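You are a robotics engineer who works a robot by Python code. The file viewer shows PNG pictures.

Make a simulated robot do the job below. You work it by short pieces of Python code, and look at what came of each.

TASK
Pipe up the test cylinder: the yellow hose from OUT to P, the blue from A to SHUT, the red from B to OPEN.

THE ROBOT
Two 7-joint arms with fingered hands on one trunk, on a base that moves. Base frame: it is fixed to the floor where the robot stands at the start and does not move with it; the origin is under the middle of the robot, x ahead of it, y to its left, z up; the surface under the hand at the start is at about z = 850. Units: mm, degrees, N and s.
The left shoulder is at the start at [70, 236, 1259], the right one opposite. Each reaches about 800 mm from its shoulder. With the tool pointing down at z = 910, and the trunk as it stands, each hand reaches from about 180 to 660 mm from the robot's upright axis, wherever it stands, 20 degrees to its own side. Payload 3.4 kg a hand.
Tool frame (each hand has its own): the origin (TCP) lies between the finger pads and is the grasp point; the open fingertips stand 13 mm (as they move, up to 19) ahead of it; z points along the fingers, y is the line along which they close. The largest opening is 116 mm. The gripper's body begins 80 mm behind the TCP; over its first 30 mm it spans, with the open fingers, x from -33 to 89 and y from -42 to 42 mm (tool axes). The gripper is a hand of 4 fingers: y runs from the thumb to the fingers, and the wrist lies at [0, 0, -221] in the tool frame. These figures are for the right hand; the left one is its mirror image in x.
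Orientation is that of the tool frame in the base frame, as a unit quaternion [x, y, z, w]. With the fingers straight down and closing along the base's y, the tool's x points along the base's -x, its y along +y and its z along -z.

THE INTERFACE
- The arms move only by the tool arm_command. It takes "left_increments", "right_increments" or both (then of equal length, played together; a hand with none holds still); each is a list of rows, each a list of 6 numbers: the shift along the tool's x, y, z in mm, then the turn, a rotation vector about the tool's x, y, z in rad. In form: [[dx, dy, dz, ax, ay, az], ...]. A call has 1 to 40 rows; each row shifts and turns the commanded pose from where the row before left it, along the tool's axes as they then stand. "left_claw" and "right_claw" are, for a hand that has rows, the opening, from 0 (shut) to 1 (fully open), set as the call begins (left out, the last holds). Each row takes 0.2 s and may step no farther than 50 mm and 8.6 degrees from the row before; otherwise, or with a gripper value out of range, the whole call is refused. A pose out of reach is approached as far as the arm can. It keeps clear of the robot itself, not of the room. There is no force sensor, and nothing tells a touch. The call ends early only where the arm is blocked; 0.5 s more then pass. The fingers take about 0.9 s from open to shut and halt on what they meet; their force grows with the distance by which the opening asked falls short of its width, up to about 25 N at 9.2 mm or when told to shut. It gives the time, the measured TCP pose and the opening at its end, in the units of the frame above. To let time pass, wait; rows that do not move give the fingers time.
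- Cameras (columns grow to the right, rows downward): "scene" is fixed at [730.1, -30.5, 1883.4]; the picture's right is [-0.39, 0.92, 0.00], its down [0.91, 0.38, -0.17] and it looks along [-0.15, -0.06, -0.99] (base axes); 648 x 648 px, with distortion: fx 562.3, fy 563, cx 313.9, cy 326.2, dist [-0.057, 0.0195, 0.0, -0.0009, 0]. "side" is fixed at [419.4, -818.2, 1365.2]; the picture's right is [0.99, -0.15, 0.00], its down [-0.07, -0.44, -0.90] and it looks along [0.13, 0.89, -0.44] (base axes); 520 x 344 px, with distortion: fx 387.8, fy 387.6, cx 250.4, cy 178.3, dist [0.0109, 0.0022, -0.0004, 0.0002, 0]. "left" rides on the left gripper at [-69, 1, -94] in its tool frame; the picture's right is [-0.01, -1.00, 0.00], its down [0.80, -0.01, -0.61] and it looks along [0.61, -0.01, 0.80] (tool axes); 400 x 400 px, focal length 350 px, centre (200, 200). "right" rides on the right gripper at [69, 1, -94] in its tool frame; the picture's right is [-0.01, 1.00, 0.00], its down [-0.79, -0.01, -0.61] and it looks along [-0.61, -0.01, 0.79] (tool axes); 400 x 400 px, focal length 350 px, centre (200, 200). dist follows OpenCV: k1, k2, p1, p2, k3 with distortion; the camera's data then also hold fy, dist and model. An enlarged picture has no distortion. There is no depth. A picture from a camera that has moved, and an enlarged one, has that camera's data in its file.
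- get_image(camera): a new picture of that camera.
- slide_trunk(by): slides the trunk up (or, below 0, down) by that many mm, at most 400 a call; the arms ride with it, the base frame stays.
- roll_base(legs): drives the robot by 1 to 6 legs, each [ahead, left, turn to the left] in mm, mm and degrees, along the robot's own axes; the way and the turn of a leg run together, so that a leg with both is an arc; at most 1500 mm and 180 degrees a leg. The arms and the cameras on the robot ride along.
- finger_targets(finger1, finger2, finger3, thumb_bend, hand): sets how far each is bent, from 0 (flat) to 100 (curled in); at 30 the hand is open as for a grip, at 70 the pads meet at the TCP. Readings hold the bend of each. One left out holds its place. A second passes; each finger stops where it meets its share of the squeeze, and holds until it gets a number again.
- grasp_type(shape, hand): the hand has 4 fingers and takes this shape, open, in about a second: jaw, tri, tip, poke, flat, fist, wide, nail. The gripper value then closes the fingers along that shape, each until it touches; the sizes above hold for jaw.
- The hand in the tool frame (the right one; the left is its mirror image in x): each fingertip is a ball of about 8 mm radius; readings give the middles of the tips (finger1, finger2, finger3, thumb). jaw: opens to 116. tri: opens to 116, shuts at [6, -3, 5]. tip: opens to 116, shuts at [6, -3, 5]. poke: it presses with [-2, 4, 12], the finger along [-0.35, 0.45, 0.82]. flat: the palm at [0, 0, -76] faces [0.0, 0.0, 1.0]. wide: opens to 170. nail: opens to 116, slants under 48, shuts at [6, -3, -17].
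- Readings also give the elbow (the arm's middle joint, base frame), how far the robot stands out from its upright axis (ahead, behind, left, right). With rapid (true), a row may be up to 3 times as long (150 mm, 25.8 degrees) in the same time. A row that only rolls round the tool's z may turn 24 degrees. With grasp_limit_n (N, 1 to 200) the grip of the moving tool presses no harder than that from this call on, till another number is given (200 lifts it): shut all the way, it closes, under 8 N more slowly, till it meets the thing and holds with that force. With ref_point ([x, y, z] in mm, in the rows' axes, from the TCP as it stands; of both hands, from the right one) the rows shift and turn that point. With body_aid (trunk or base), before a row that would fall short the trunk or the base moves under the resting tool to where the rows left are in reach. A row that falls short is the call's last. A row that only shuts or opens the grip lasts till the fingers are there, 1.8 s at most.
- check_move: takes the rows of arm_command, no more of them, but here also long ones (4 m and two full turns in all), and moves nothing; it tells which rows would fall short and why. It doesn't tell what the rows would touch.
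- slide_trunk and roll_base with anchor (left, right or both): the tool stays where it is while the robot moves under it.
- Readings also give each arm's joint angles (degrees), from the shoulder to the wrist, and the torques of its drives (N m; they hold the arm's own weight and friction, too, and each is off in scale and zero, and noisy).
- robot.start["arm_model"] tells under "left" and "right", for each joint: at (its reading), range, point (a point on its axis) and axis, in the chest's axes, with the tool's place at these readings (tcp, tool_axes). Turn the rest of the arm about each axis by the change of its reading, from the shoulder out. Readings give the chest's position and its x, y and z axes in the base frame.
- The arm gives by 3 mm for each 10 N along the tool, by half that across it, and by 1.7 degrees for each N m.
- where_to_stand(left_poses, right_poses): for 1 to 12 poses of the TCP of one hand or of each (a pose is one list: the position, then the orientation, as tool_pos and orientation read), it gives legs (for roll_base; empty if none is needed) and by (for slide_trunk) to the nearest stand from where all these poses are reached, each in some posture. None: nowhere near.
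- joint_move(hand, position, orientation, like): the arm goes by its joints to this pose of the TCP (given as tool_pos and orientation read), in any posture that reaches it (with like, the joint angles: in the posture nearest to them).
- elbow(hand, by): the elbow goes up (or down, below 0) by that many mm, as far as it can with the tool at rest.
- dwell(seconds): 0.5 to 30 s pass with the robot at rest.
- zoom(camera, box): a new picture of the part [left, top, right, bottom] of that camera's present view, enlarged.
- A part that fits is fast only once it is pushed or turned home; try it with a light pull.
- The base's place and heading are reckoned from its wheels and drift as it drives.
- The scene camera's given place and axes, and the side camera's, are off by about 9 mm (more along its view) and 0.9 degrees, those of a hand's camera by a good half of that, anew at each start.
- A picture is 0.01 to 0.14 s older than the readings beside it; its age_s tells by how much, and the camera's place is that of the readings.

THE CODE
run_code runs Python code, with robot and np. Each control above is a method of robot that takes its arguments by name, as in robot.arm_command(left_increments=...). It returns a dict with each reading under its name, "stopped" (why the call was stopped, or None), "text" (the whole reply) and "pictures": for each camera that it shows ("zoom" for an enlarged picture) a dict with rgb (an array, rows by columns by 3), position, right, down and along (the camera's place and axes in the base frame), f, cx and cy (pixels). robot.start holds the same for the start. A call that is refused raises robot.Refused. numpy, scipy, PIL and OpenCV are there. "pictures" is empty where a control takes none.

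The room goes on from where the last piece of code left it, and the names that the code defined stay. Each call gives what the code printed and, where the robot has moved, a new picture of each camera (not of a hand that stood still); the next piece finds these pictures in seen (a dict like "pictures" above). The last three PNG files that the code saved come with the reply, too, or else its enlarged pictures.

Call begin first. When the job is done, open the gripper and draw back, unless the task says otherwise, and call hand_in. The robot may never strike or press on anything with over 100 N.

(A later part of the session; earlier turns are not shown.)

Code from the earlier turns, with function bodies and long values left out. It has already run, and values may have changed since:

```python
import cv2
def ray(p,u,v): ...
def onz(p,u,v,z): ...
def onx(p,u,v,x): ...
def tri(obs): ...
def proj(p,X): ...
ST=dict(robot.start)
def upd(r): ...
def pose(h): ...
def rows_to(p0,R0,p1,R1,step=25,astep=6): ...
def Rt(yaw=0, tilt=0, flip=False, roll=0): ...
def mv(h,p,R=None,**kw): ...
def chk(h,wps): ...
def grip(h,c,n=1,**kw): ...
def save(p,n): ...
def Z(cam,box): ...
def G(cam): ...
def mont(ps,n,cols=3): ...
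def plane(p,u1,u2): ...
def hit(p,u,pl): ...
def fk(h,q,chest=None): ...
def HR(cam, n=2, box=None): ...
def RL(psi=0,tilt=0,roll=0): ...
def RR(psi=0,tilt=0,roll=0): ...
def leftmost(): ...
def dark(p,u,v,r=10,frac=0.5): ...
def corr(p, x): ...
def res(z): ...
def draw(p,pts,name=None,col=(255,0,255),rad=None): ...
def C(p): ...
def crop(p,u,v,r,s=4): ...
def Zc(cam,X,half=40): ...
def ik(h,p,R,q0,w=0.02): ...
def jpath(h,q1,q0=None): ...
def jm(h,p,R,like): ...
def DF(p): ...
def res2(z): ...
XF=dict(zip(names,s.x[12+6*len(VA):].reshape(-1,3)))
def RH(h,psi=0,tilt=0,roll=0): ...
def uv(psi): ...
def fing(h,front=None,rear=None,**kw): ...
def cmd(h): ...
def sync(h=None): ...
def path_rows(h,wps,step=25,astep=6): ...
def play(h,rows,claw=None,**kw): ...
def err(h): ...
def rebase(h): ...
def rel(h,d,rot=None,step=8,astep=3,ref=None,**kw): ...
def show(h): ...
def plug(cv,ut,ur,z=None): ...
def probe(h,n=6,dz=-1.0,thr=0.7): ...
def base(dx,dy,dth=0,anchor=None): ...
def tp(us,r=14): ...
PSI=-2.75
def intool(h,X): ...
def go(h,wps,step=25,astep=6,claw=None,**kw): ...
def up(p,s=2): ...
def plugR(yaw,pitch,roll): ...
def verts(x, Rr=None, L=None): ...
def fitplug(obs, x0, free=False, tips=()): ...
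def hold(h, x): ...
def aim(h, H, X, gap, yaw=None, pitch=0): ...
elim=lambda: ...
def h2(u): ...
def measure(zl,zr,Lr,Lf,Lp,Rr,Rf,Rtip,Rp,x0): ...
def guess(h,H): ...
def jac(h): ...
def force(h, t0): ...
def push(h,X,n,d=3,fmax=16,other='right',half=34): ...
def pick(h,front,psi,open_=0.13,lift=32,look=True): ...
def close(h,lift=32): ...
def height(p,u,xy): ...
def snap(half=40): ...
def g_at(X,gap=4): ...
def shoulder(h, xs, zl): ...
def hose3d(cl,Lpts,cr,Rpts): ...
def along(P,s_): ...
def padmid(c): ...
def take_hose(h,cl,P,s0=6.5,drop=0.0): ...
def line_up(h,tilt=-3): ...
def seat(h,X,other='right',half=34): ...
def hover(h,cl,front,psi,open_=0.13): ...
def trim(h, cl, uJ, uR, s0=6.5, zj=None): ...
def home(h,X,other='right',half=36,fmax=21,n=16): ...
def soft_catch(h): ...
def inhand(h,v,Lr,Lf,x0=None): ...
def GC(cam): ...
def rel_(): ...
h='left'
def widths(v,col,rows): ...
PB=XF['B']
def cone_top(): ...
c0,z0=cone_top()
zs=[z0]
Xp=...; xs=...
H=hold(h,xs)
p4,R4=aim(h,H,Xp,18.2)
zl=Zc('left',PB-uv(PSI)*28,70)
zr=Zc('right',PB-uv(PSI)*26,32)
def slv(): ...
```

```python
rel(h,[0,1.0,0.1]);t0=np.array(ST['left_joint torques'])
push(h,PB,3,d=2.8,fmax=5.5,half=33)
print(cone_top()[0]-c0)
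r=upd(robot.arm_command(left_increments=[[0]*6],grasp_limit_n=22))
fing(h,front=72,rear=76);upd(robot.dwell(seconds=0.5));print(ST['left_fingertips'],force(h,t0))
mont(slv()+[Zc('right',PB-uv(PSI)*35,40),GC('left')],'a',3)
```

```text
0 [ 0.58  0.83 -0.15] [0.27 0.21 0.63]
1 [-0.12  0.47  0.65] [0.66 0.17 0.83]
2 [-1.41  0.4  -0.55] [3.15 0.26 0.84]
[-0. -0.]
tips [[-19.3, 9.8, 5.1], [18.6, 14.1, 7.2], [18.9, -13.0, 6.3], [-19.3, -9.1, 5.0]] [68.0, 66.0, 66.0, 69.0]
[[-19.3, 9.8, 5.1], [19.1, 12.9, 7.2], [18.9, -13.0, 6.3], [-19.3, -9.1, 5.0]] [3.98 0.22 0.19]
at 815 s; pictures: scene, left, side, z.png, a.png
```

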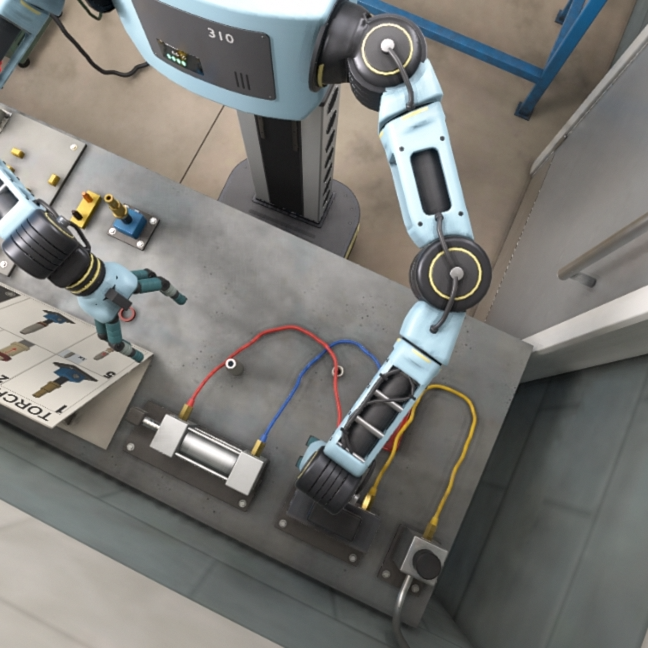

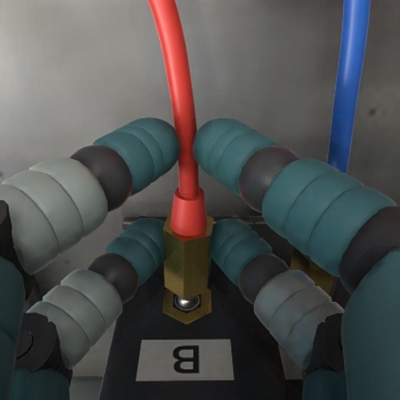

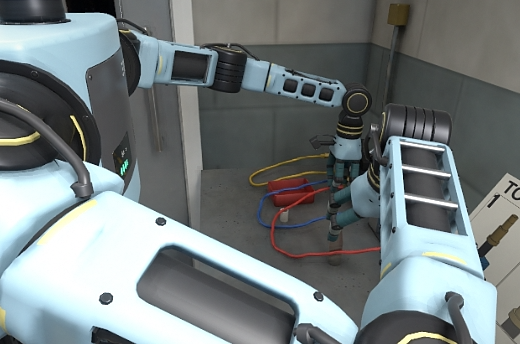

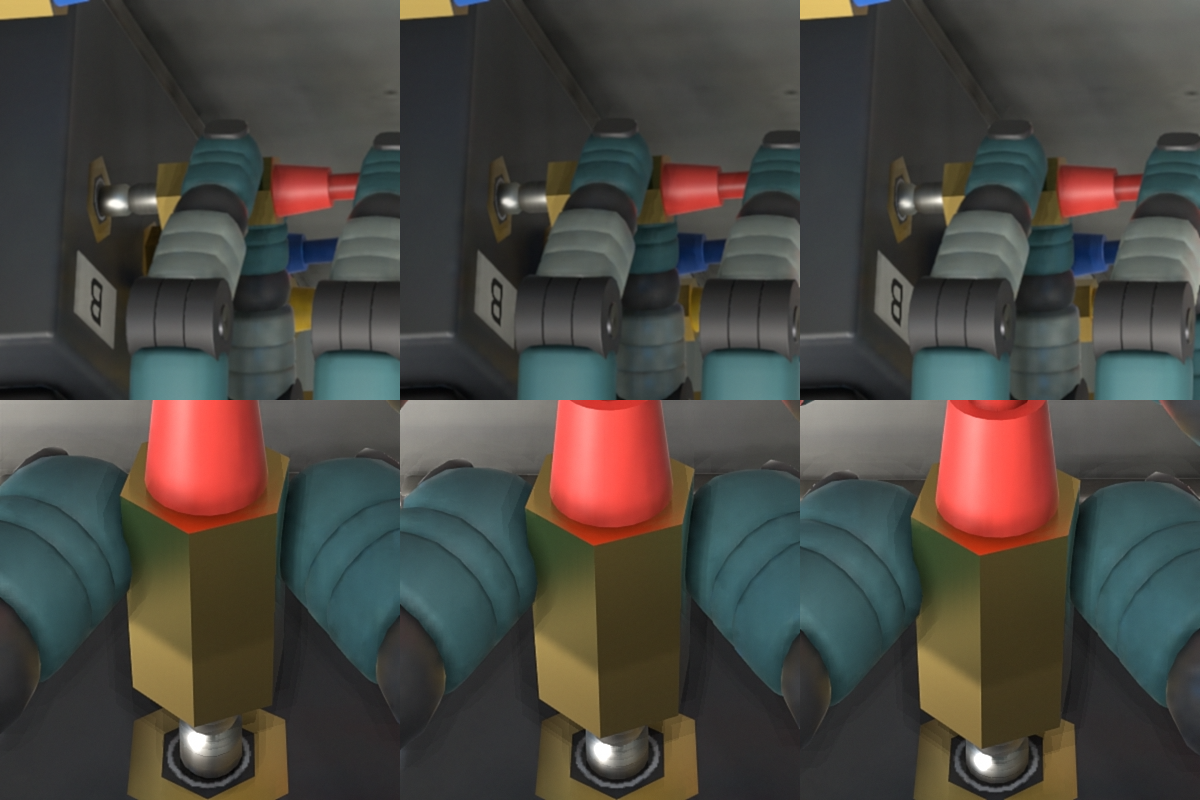

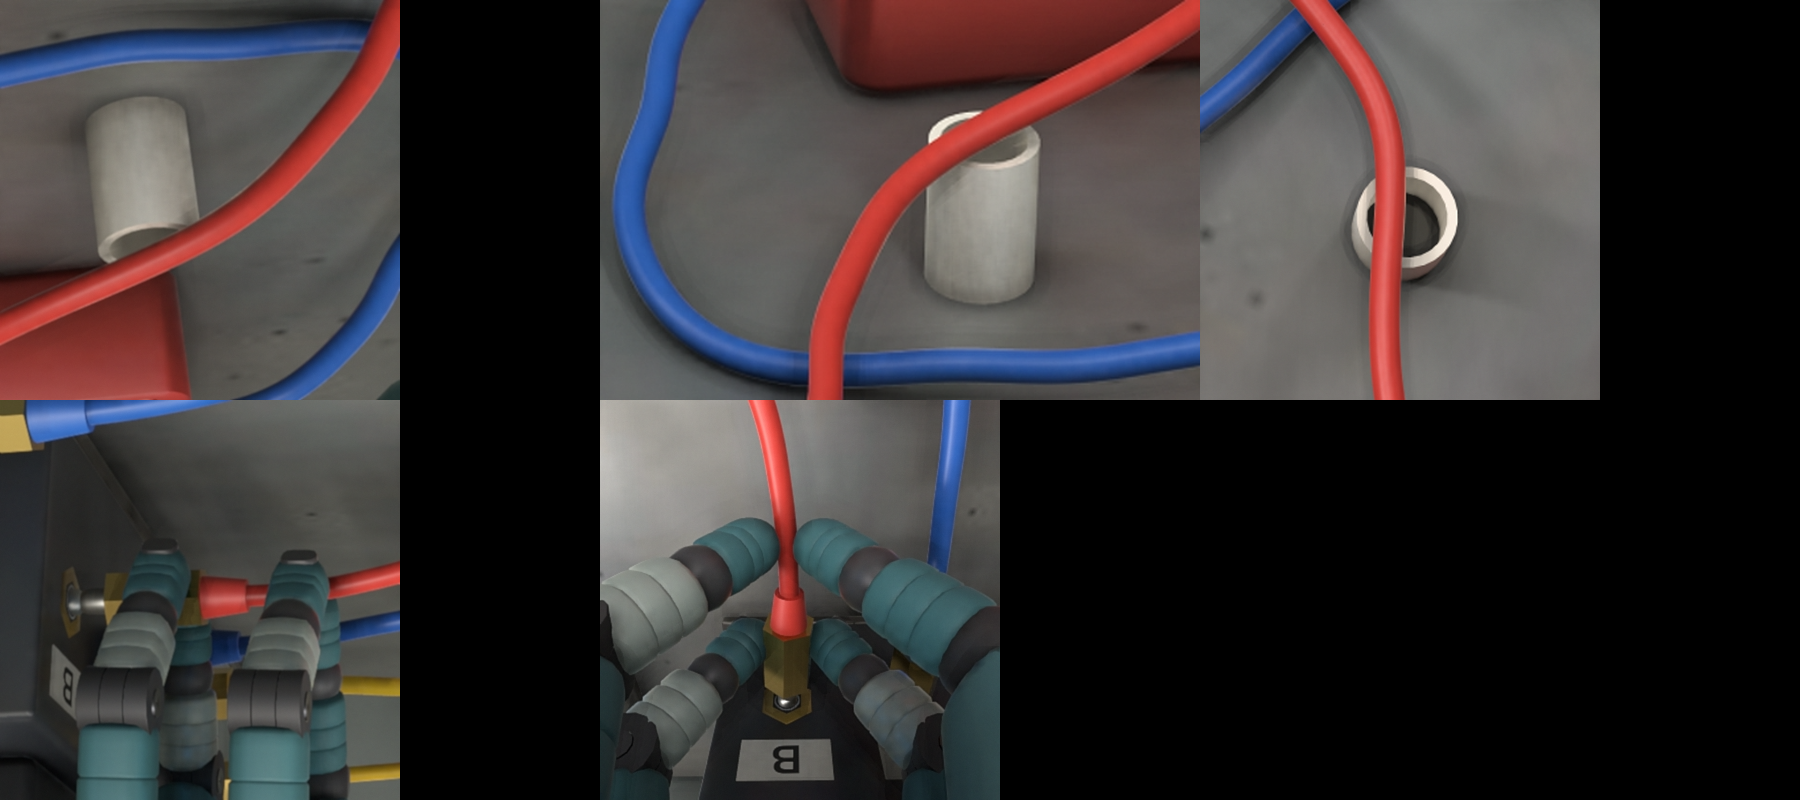

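```python
ims=[];ims2=[]
for i in range(5):
    rel(h,uv(PSI)*2.4);F=force(h,t0);print(F,err(h)[0])
    ims.append(Zc('right',PB-uv(PSI)*30,36));ims2.append(Zc('right',XF['sleeve']-[0,0,8],33))
    if F[0]>15:break
mont(ims+ims2,'z',len(ims));print(cone_top()[0]-c0,ST['left_fingertips'])
```

```text
[4.31 0.35 0.6 ] [-0.61  1.02 -0.85]
[5.24 0.23 0.34] [-1.01  0.63 -0.85]
[7.77 0.27 1.2 ] [-2.61  0.95  0.35]
[11.16  0.64  1.01] [-3.2   1.76 -1.35]
[14.24  0.63  2.03] [-4.9   1.68 -0.95]
[-0. -0.] [[-19.3, 9.8, 5.1], [18.8, 14.0, 6.3], [18.9, -13.0, 6.3], [-18.9, -8.5, 3.8]]
at 818 s; pictures: scene, left, side, z.png
```

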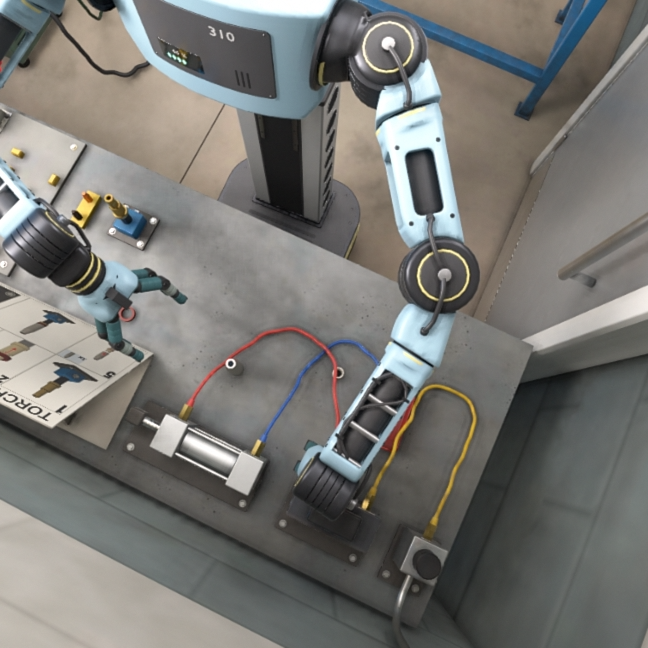

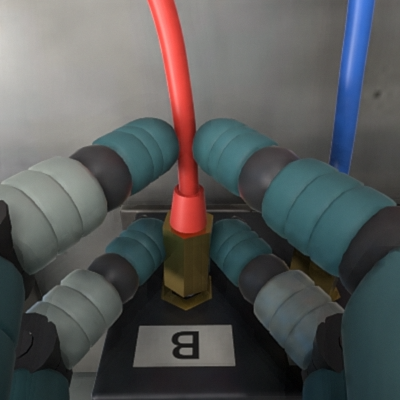

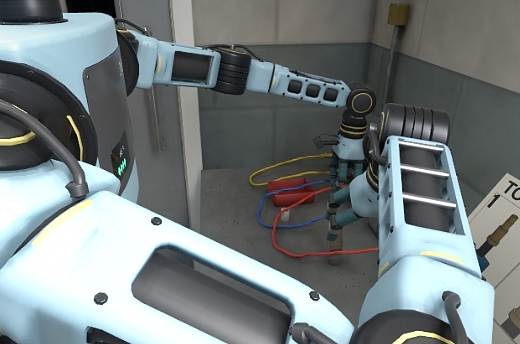

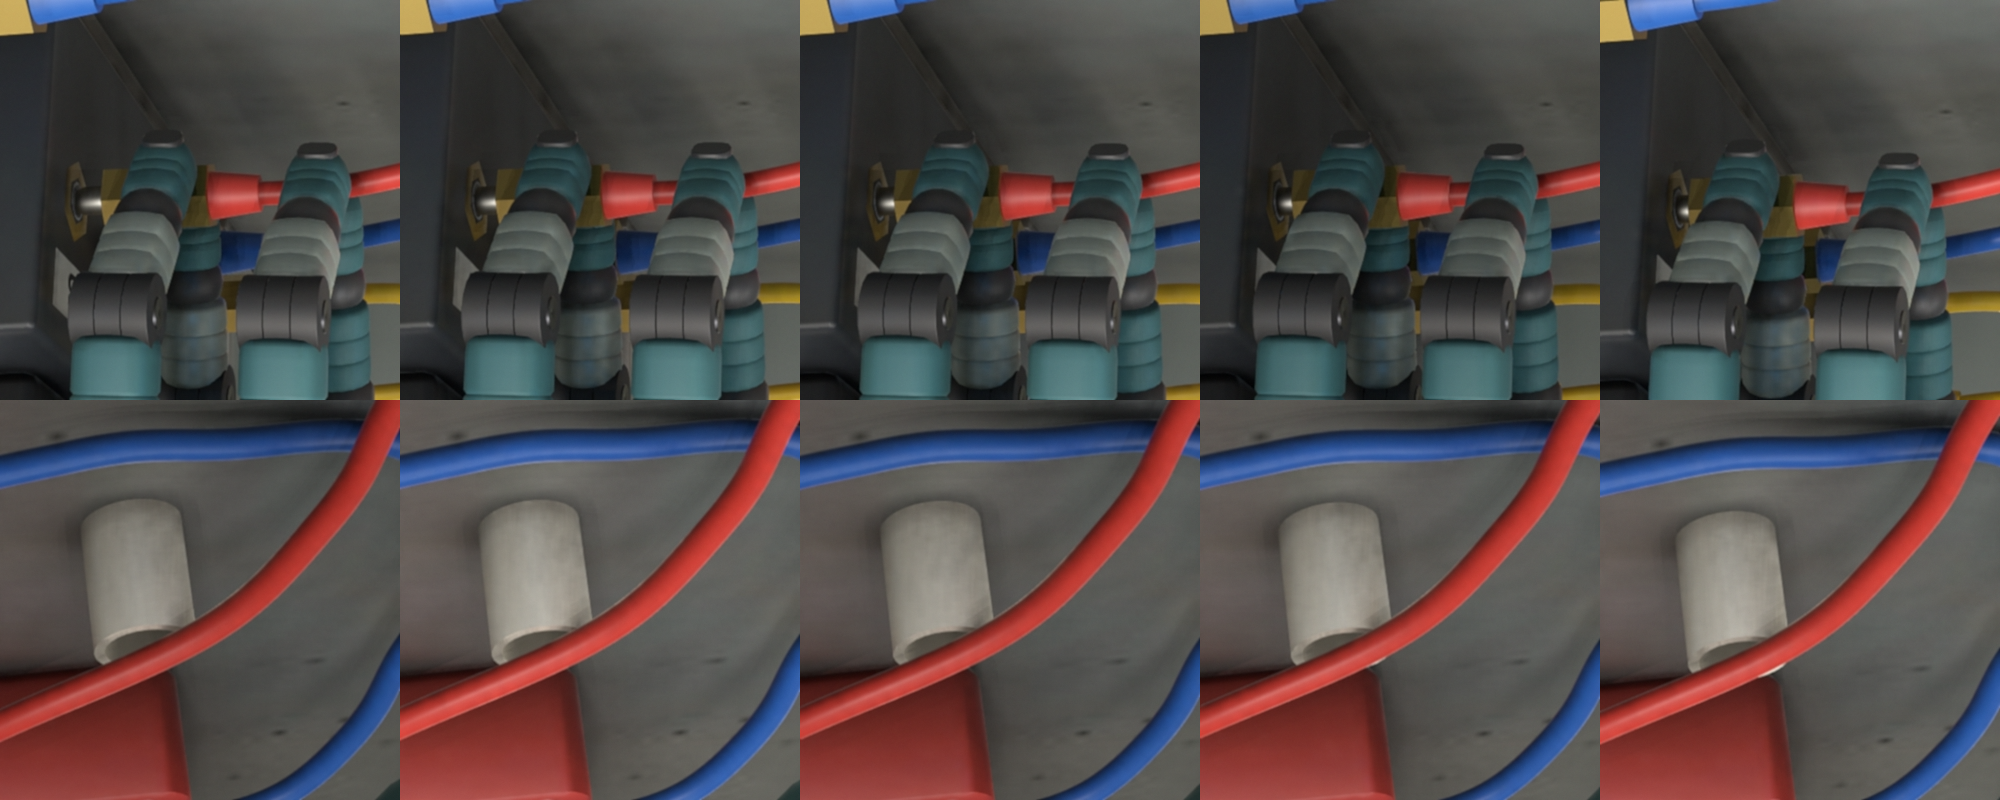

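```python
ims=[];ims2=[];Fp=14
for i in range(5):
    rel(h,uv(PSI)*1.5);F=force(h,t0);print(F,err(h)[0])
    ims.append(Zc('right',PB-uv(PSI)*30,36));ims2.append(Zc('left',PB-uv(PSI)*22,70))
    if F[0]>21 or F[0]<Fp-0.5:break
    Fp=F[0]
mont(ims+ims2,'z',len(ims));print(cone_top()[0]-c0,ST['left_fingertips'])
```

```text
[16.22  0.48  0.56] [-6.7   1.65 -0.55]
[13.15  0.15  0.39] [-4.5   0.82 -1.35]
[-0. -0.] [[-19.3, 9.8, 5.1], [18.7, 12.8, 6.9], [18.9, -13.0, 6.3], [-18.9, -8.5, 3.8]]
at 819 s; pictures: scene, left, side, z.png
```

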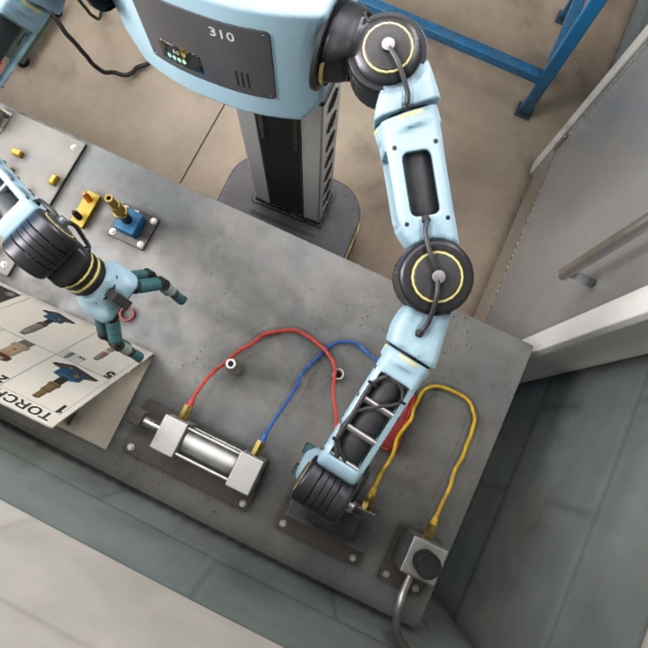

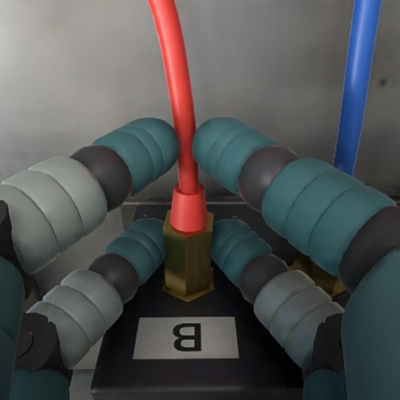

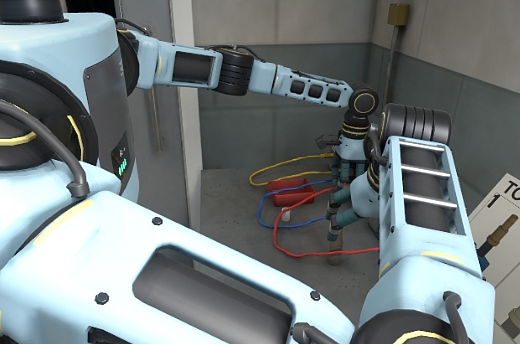

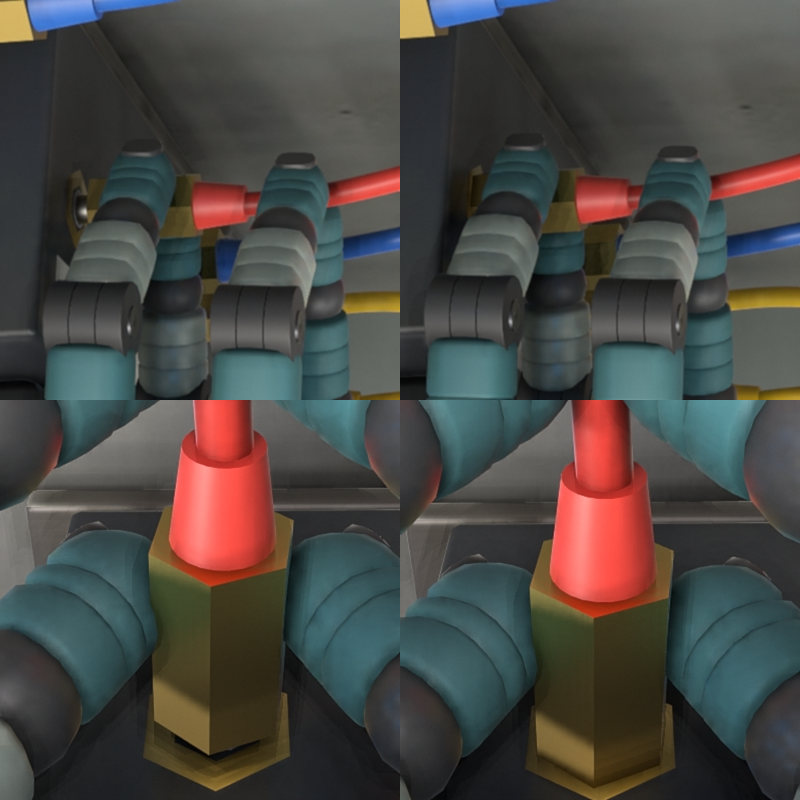

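```python
F=force(h,t0)
for i in range(14):
    rel(h,-uv(PSI)*(2.2 if F[0]>6 else 1.0));F=force(h,t0)
    if F[0]<-3.5:break
print('pull',F);ims=[Zc('left',PB-uv(PSI)*22,70)]
for i in range(3):
    rel(h,uv(PSI)*max(0.5,min(1.5,-F[0]*0.35)));F=force(h,t0);print('rest',F)
    if F[0]>-1:break
fing(h,front=61)
def sv(): return Zc('right',XF['sleeve']+[15,0,0],60)
ims.append(sv())
rel(h,[0.3,0,3.0],step=1.5);print(force(h,t0));ims.append(sv())
rel(h,[0.5,-4.5,0],step=1.5);print(force(h,t0));ims.append(sv())
mont(ims,'z',4)
```

```text
pull [-5.63  1.14  0.14]
rest [-2.96  0.73  0.61]
rest [-2.05  0.62  0.76]
rest [ 0.48  1.38 -0.01]
tips [[-19.3, 9.8, 5.1], [18.9, 20.3, 5.2], [18.8, -21.4, 5.0], [-18.9, -8.5, 3.8]] [68.0, 61.0, 61.0, 69.0]
[1.97 0.68 2.79]
[ 3.78 -1.01  1.77]
at 826 s; pictures: scene, side, z.png
```

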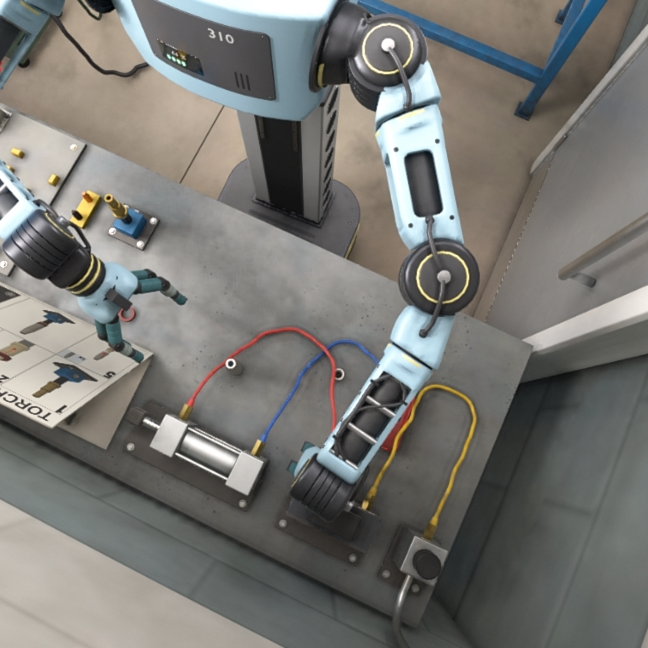

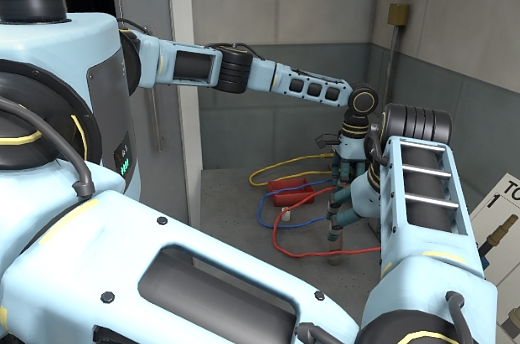

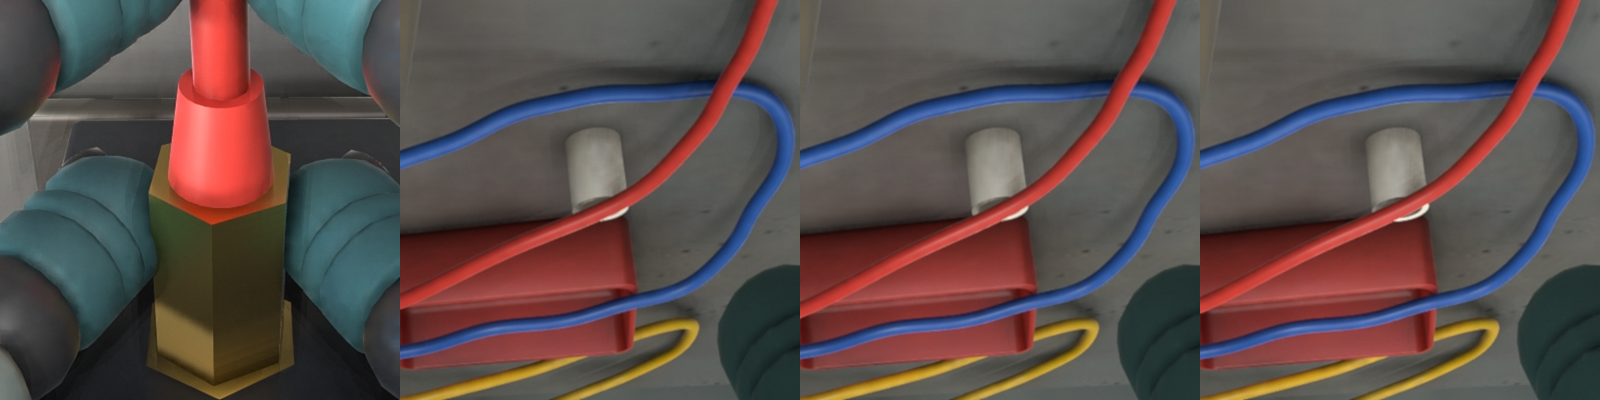

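```python
rel(h,[-1.2,2.5,-3.0],step=1.5);print(force(h,t0));ims=[sv()]
r=upd(robot.arm_command(left_increments=[[0]*6],grasp_limit_n=200))
fing(h,rear=66);ims.append(sv())
fing(h,rear=62);ims.append(sv())
rel(h,[-6,-2,35],step=7);rel(h,[-25,0,55],step=14);ims.append(sv());show(h)
print(cone_top()[0]-c0)
mont(ims+[Zc('right',PB-uv(PSI)*25,36),Zc('left',PB-uv(PSI)*22,50)],'z',4)
```

```text
[ 2.82  0.22 -0.32]
tips [[-19.2, 14.7, 4.6], [18.9, 20.3, 5.2], [18.8, -21.4, 5.0], [-18.9, -14.4, 5.1]] [66.0, 61.0, 61.0, 67.0]
tips [[-18.9, 20.0, 5.1], [18.9, 20.3, 5.2], [18.8, -21.4, 5.0], [-19.0, -19.9, 4.4]] [62.0, 61.0, 61.0, 62.0]
left [ 742.6    5.5 1003.2] err [-1.25 -1.57  1.55] [ 0.17  0.03 -0.26] J [82.2, 53.8, -84.4, 73.8, 86.6, -91.4, -73.4] t 832.6
[-0. -0.]
at 833 s; pictures: scene, left, side, z.png
```

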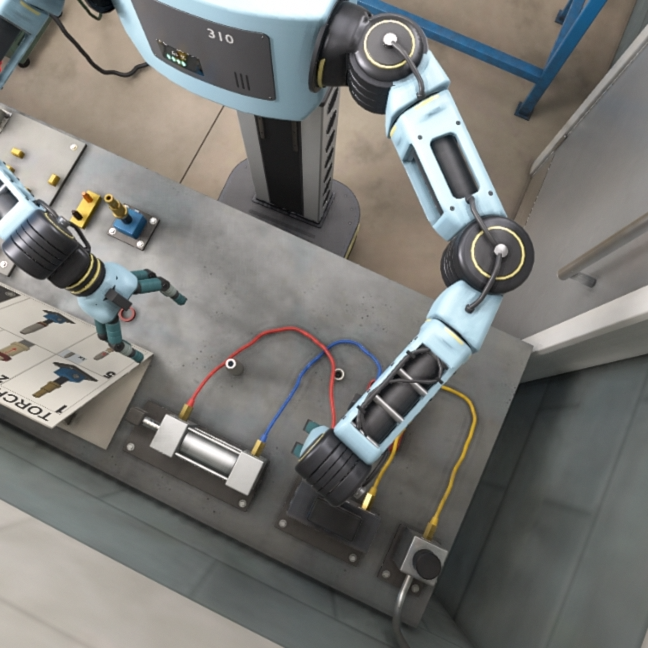

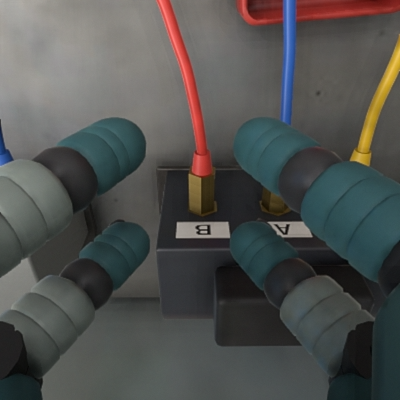

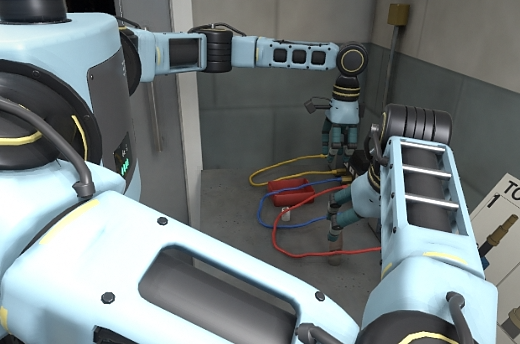

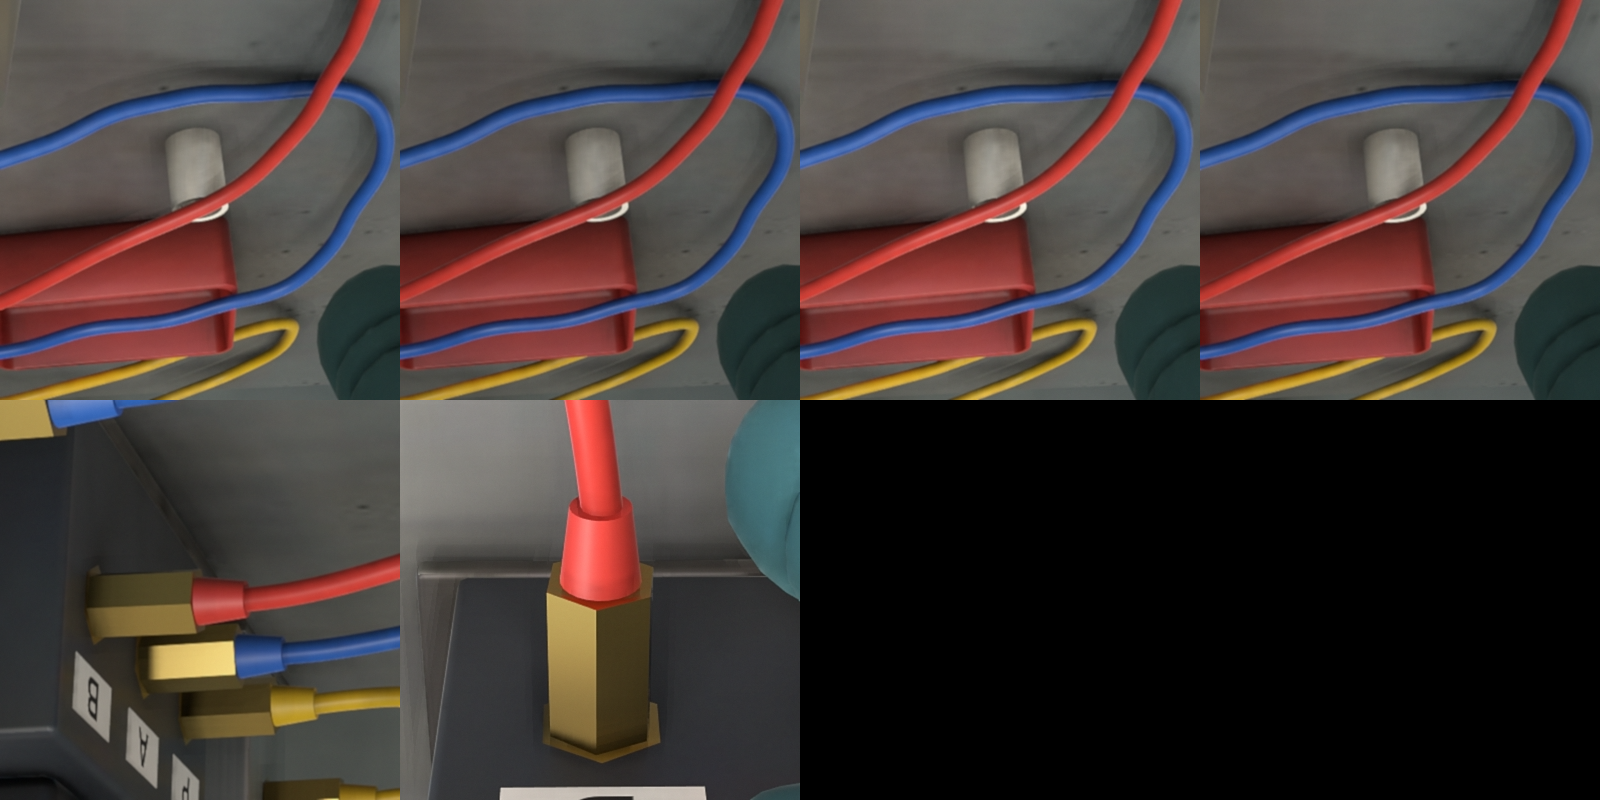

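```python
go('right',[((690,-430,1090),RR(70,30))],step=18,astep=5,claw=0.5);rel_()
go(h,[((680,-60,1010),RL(25,0)),((600,-140,1000),RL(60,0)),((578,-175,955),RL(80,0))],step=22,astep=6,claw=0.3);show(h)
cl=C(HR('left',2));save(cl,'z')
```

```text
right elbow [ 477.  -769.7 1187.8] 193 [66.8, 43.9, -58.4, 109.3, -95.6, 79.5, 78.9]
left [ 576.5 -176.6  955.9] err [-1.5 -1.6  0.9] [-0.18 -0.15 -0.3 ] J [75.6, 58.4, -90.7, 126.1, 76.1, -83.9, 58.2] t 840.4
at 840 s; pictures: scene, right, left, side, z.png
```

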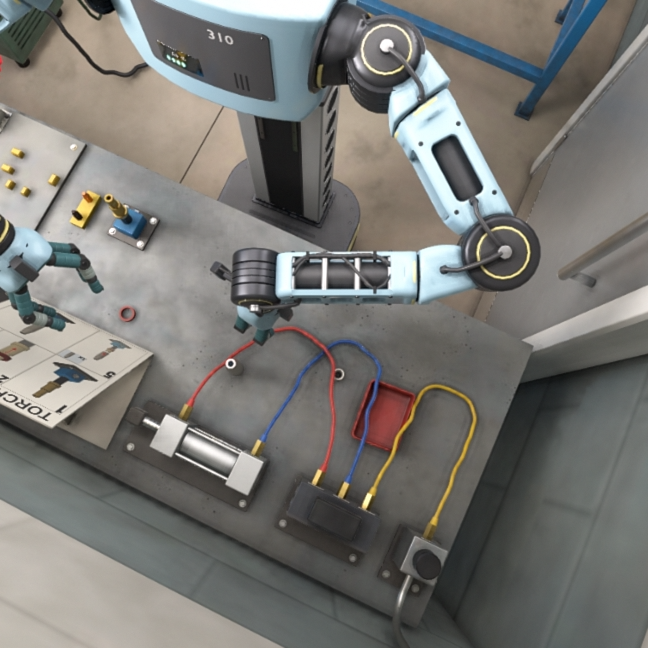

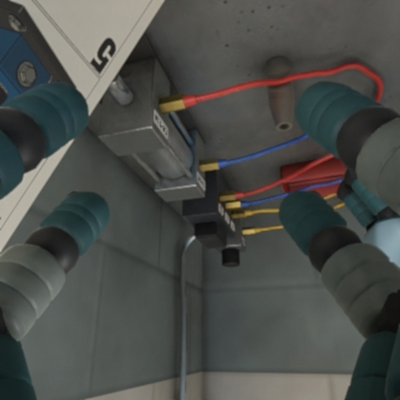

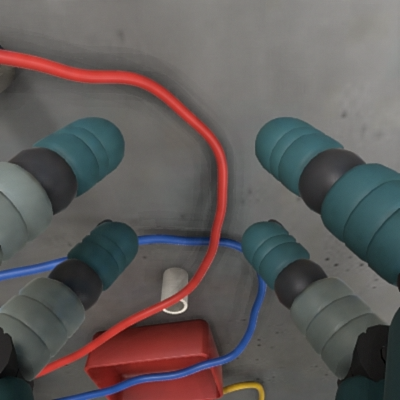

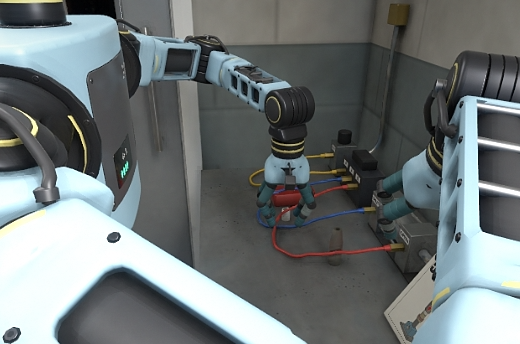

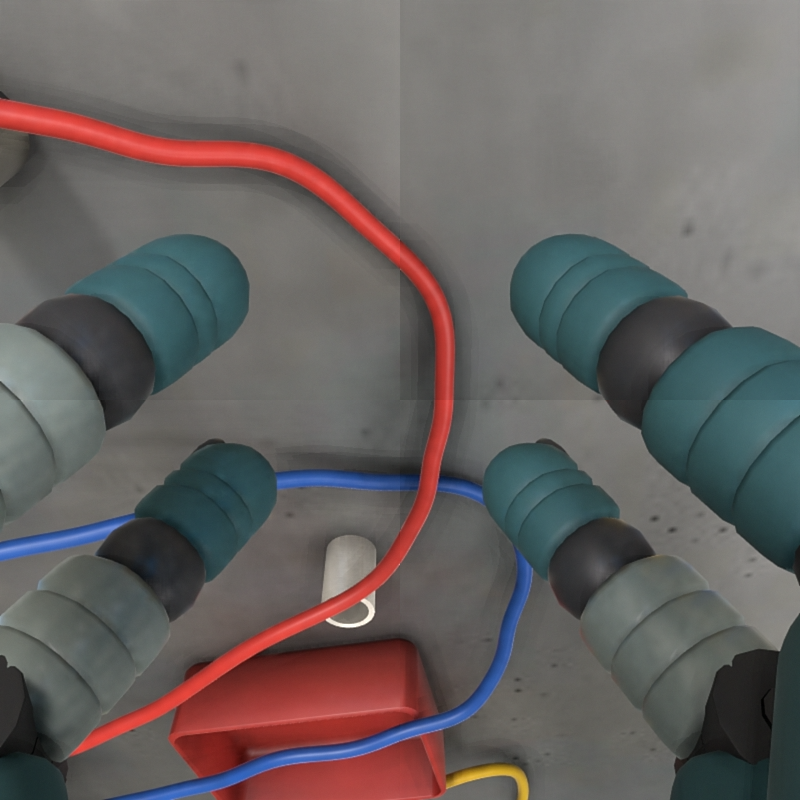

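```python
def hose_pts(v,rows,u0=380,u1=480):
    im=v['rgb'].astype(float);m=im[...,0]-0.5*(im[...,1]+im[...,2]);out=[]
    for r_ in rows:
        row=m[r_-1:r_+2].mean(0).copy();row[:u0]=0;row[u1:]=0;k=row.argmax();thr=row[k]*0.35;a=k;b=k
        while row[a]>thr:a-=1
        while row[b]>thr:b+=1
        a=a+(thr-row[a])/(row[a+1]-row[a]);b=b-(thr-row[b])/(row[b-1]-row[b])
        o,d=ray(v,(a+b)/2,r_);X=o+d*(5.8*v['f']/(b-a))/(d@np.array(v['along']));out.append(X);print(r_,round((a+b)/2),round(b-a,1),X,onz(v,(a+b)/2,r_,854))
    return np.array(out)
P_=hose_pts(cl,[320,340,360,380,410,430,450])
vr=Zc('right',np.array([575,-135,858.]),45);save(up(vr),'z')
print([np.round(proj(vr,X)*2) for X in P_])
```

```text
320 442 20.3 [ 567.11 -134.68  861.17] [ 567.32 -130.33  854.  ]
340 445 19.7 [ 567.3  -126.7   859.39] [ 567.46 -123.22  854.  ]
360 445 19.4 [ 568.12 -120.45  860.58] [ 568.35 -115.93  854.  ]
380 444 19.2 [ 569.19 -114.49  862.39] [ 569.54 -108.37  854.  ]
410 443 19.3 [ 570.74 -107.74  868.23] [571.48 -96.42 854.  ]
430 440 19.5 [ 572.42 -104.83  873.82] [573.7  -88.15 854.  ]
450 434 19.2 [575.03 -98.18 874.88] [576.73 -79.61 854.  ]
Traceback (most recent call last):
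  File "code167", line 12, in <module>
    vr=Zc('right',np.array([575,-135,858.]),45);save(up(vr),'z')
                                                ~~~~^^^^^^^^^^^^
  File "code4", line 47, in save
    def save(p,n): Image.fromarray(np.array(p['rgb'],np.uint8)).save(n+'.png')
                                            ~^^^^^^^
IndexError: only integers, slices (`:`), ellipsis (`...`), numpy.newaxis (`None`) and integer or boolean arrays are valid indices
at 840 s; pictures: 1717_zoom.png
```

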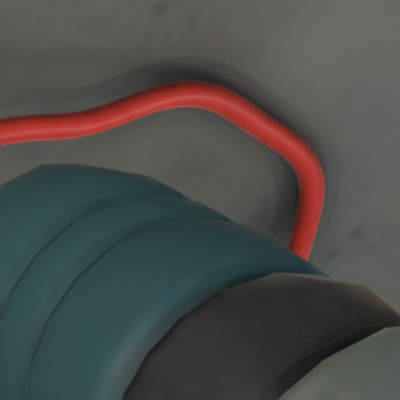

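```python
for u in [(445,340),(432,292),(400,255),(360,217),(320,181)]:print(u,onz(cl,*u,855))
f_=onz(cl,445,345,857);r_=onz(cl,372,228,854);d=f_-r_;ps=np.degrees(np.arctan2(d[1],d[0]));print(f_,r_,np.linalg.norm(d),ps)
v=hover(h,cl,f_,ps,open_=0.2)
```

```text
(445, 340) [ 567.3  -123.84  855.  ]
(432, 292) [ 568.85 -140.68  855.  ]
(400, 255) [ 575.96 -153.66  855.  ]
(360, 217) [ 584.63 -166.39  855.  ]
(320, 181) [ 592.84 -177.75  855.  ]
[ 567.47 -123.37  857.  ] [ 582.18 -162.35  854.  ] 41.77354558271373 110.67945829618948
off [-2.03 -0.36 -0.09]
left [ 573.9 -139.7  869.9] err [-2.31  1.08  0.86] [-0.07 -0.09 -0.22] J [66.2, 61.5, -95.6, 119.8, 66.1, -73.0, 82.9] t 845.3
at 845 s; pictures: scene, left, side, z.png
```

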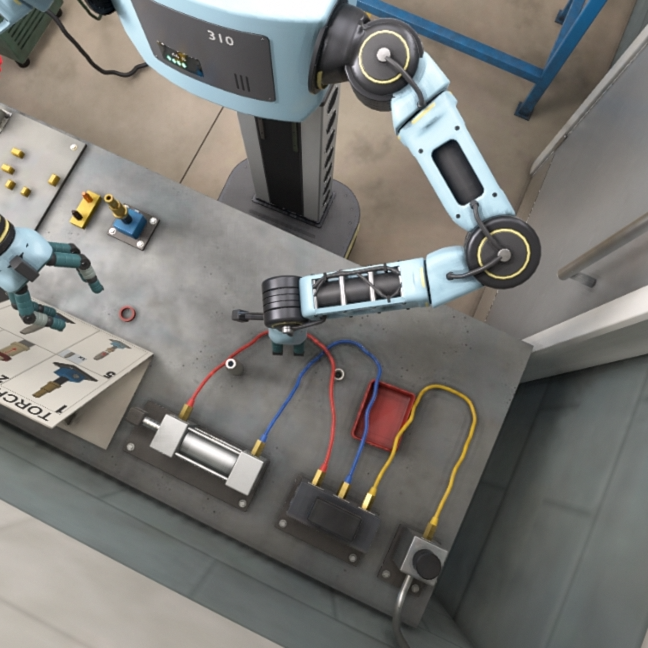

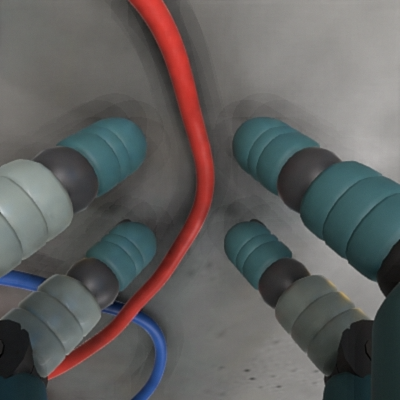

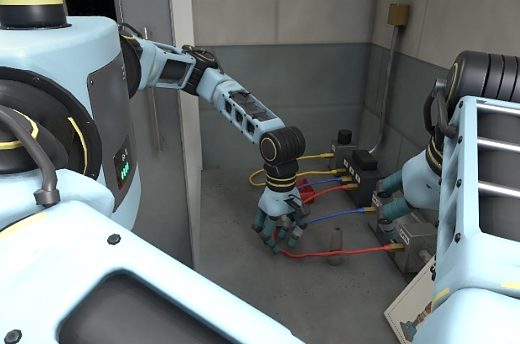

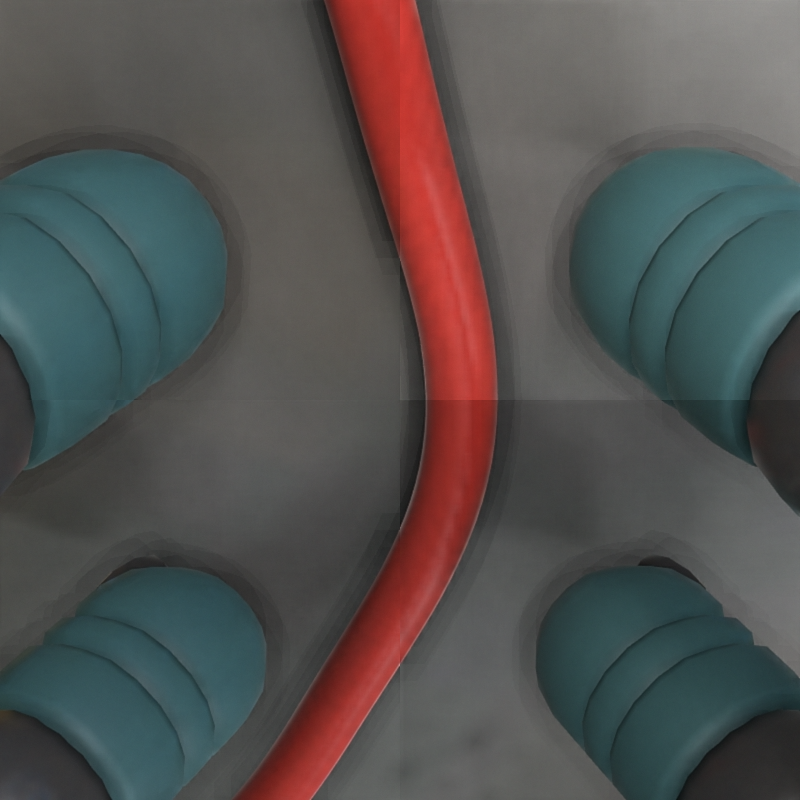

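```python
rel(h,[0,0,-3]);probe(h,5,thr=0.6)
r=grip(h,0,1,grasp_limit_n=6);print(r[h+'_fingertips'])
def sv2(): return cv2.resize(Z('scene',(309,345,369,405))['rgb'],(400,400))
ims=[sv2()]
rel(h,[2,0,25],step=5);ims.append(sv2());print(ST['left_fingertips'])
rel(h,[5,-4,25],step=5);ims.append(sv2());print(ST['left_fingertips'],cone_top()[0]-c0)
ims.append(Zc('left',np.array([621,-30,875.]),70))
mont(ims,'z',4)
```

```text
865.0 [ 576.5 -140.4  865.4] [0.29 0.38 0.36] 8.31
864.0 [ 576.1 -139.7  864.8] [-0.11  1.08  0.76] 8.23
863.0 [ 575.9 -141.3  864.3] [-0.31 -0.52  1.26] 7.28
[[-19.0, 7.8, 7.1], [18.6, 6.2, 5.8], [19.1, -13.2, 5.1], [-18.9, -9.0, 5.6]]
[[-18.9, 8.5, 5.6], [18.3, 6.6, 5.1], [19.4, -12.3, 5.1], [-19.4, -7.7, 6.1]]
[[-18.9, 8.5, 5.6], [18.3, 6.6, 5.1], [19.4, -12.3, 5.1], [-19.4, -7.7, 6.1]] [0. 0.]
at 853 s; pictures: scene, left, side, z.png
```

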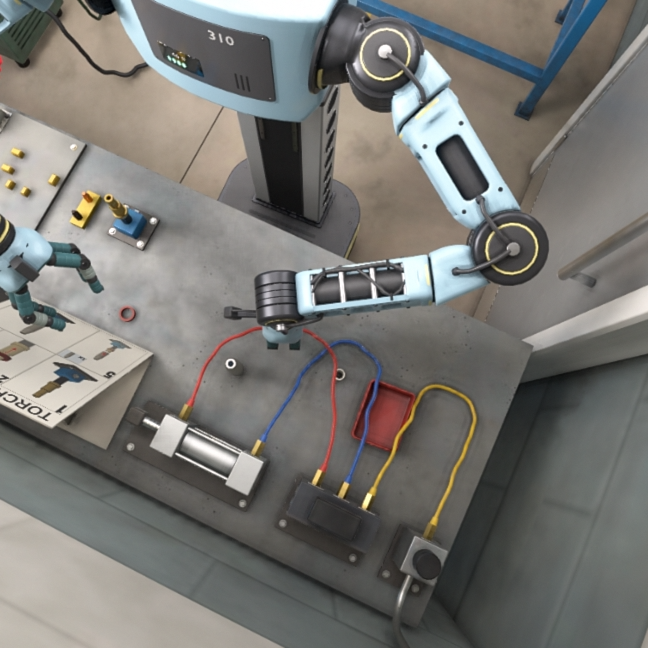

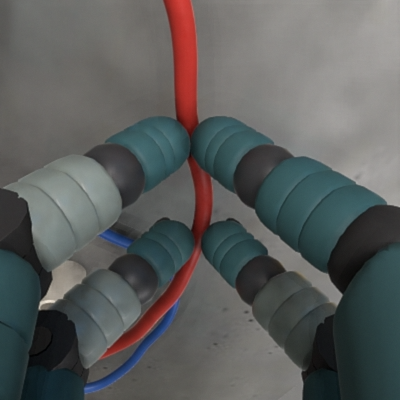

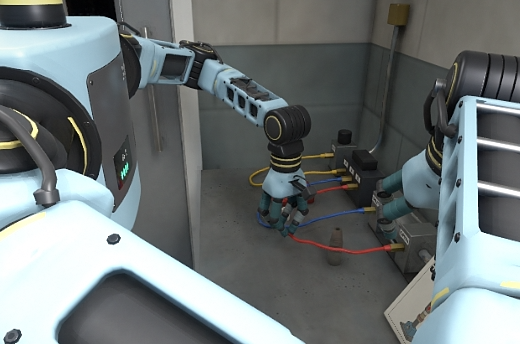

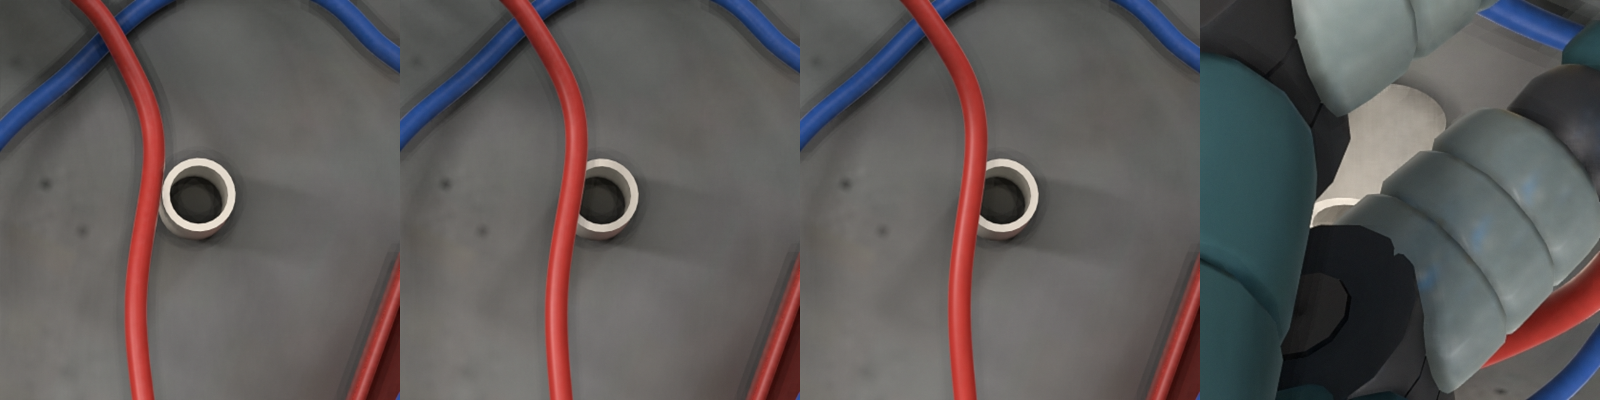

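```python
def sv3(): return Z('scene',(170,280,390,500))
rel(h,[3,-26,0],rot=[0,0,-14],step=5,astep=3);ims=[sv3()]
rel(h,[-4,0,-(pose(h)[0][2]-869)],step=6);show(h);ims.append(sv3());print(cone_top()[0]-c0)
mont(ims,'z')
```

```text
left [ 581.7 -170.2  868.8] err [-0.51  0.58  0.76] [0.16 0.01 0.13] J [65.4, 54.9, -95.1, 117.0, 65.1, -74.6, 73.1] t 856.8
[0. 0.]
at 857 s; pictures: scene, left, side, z.png
```

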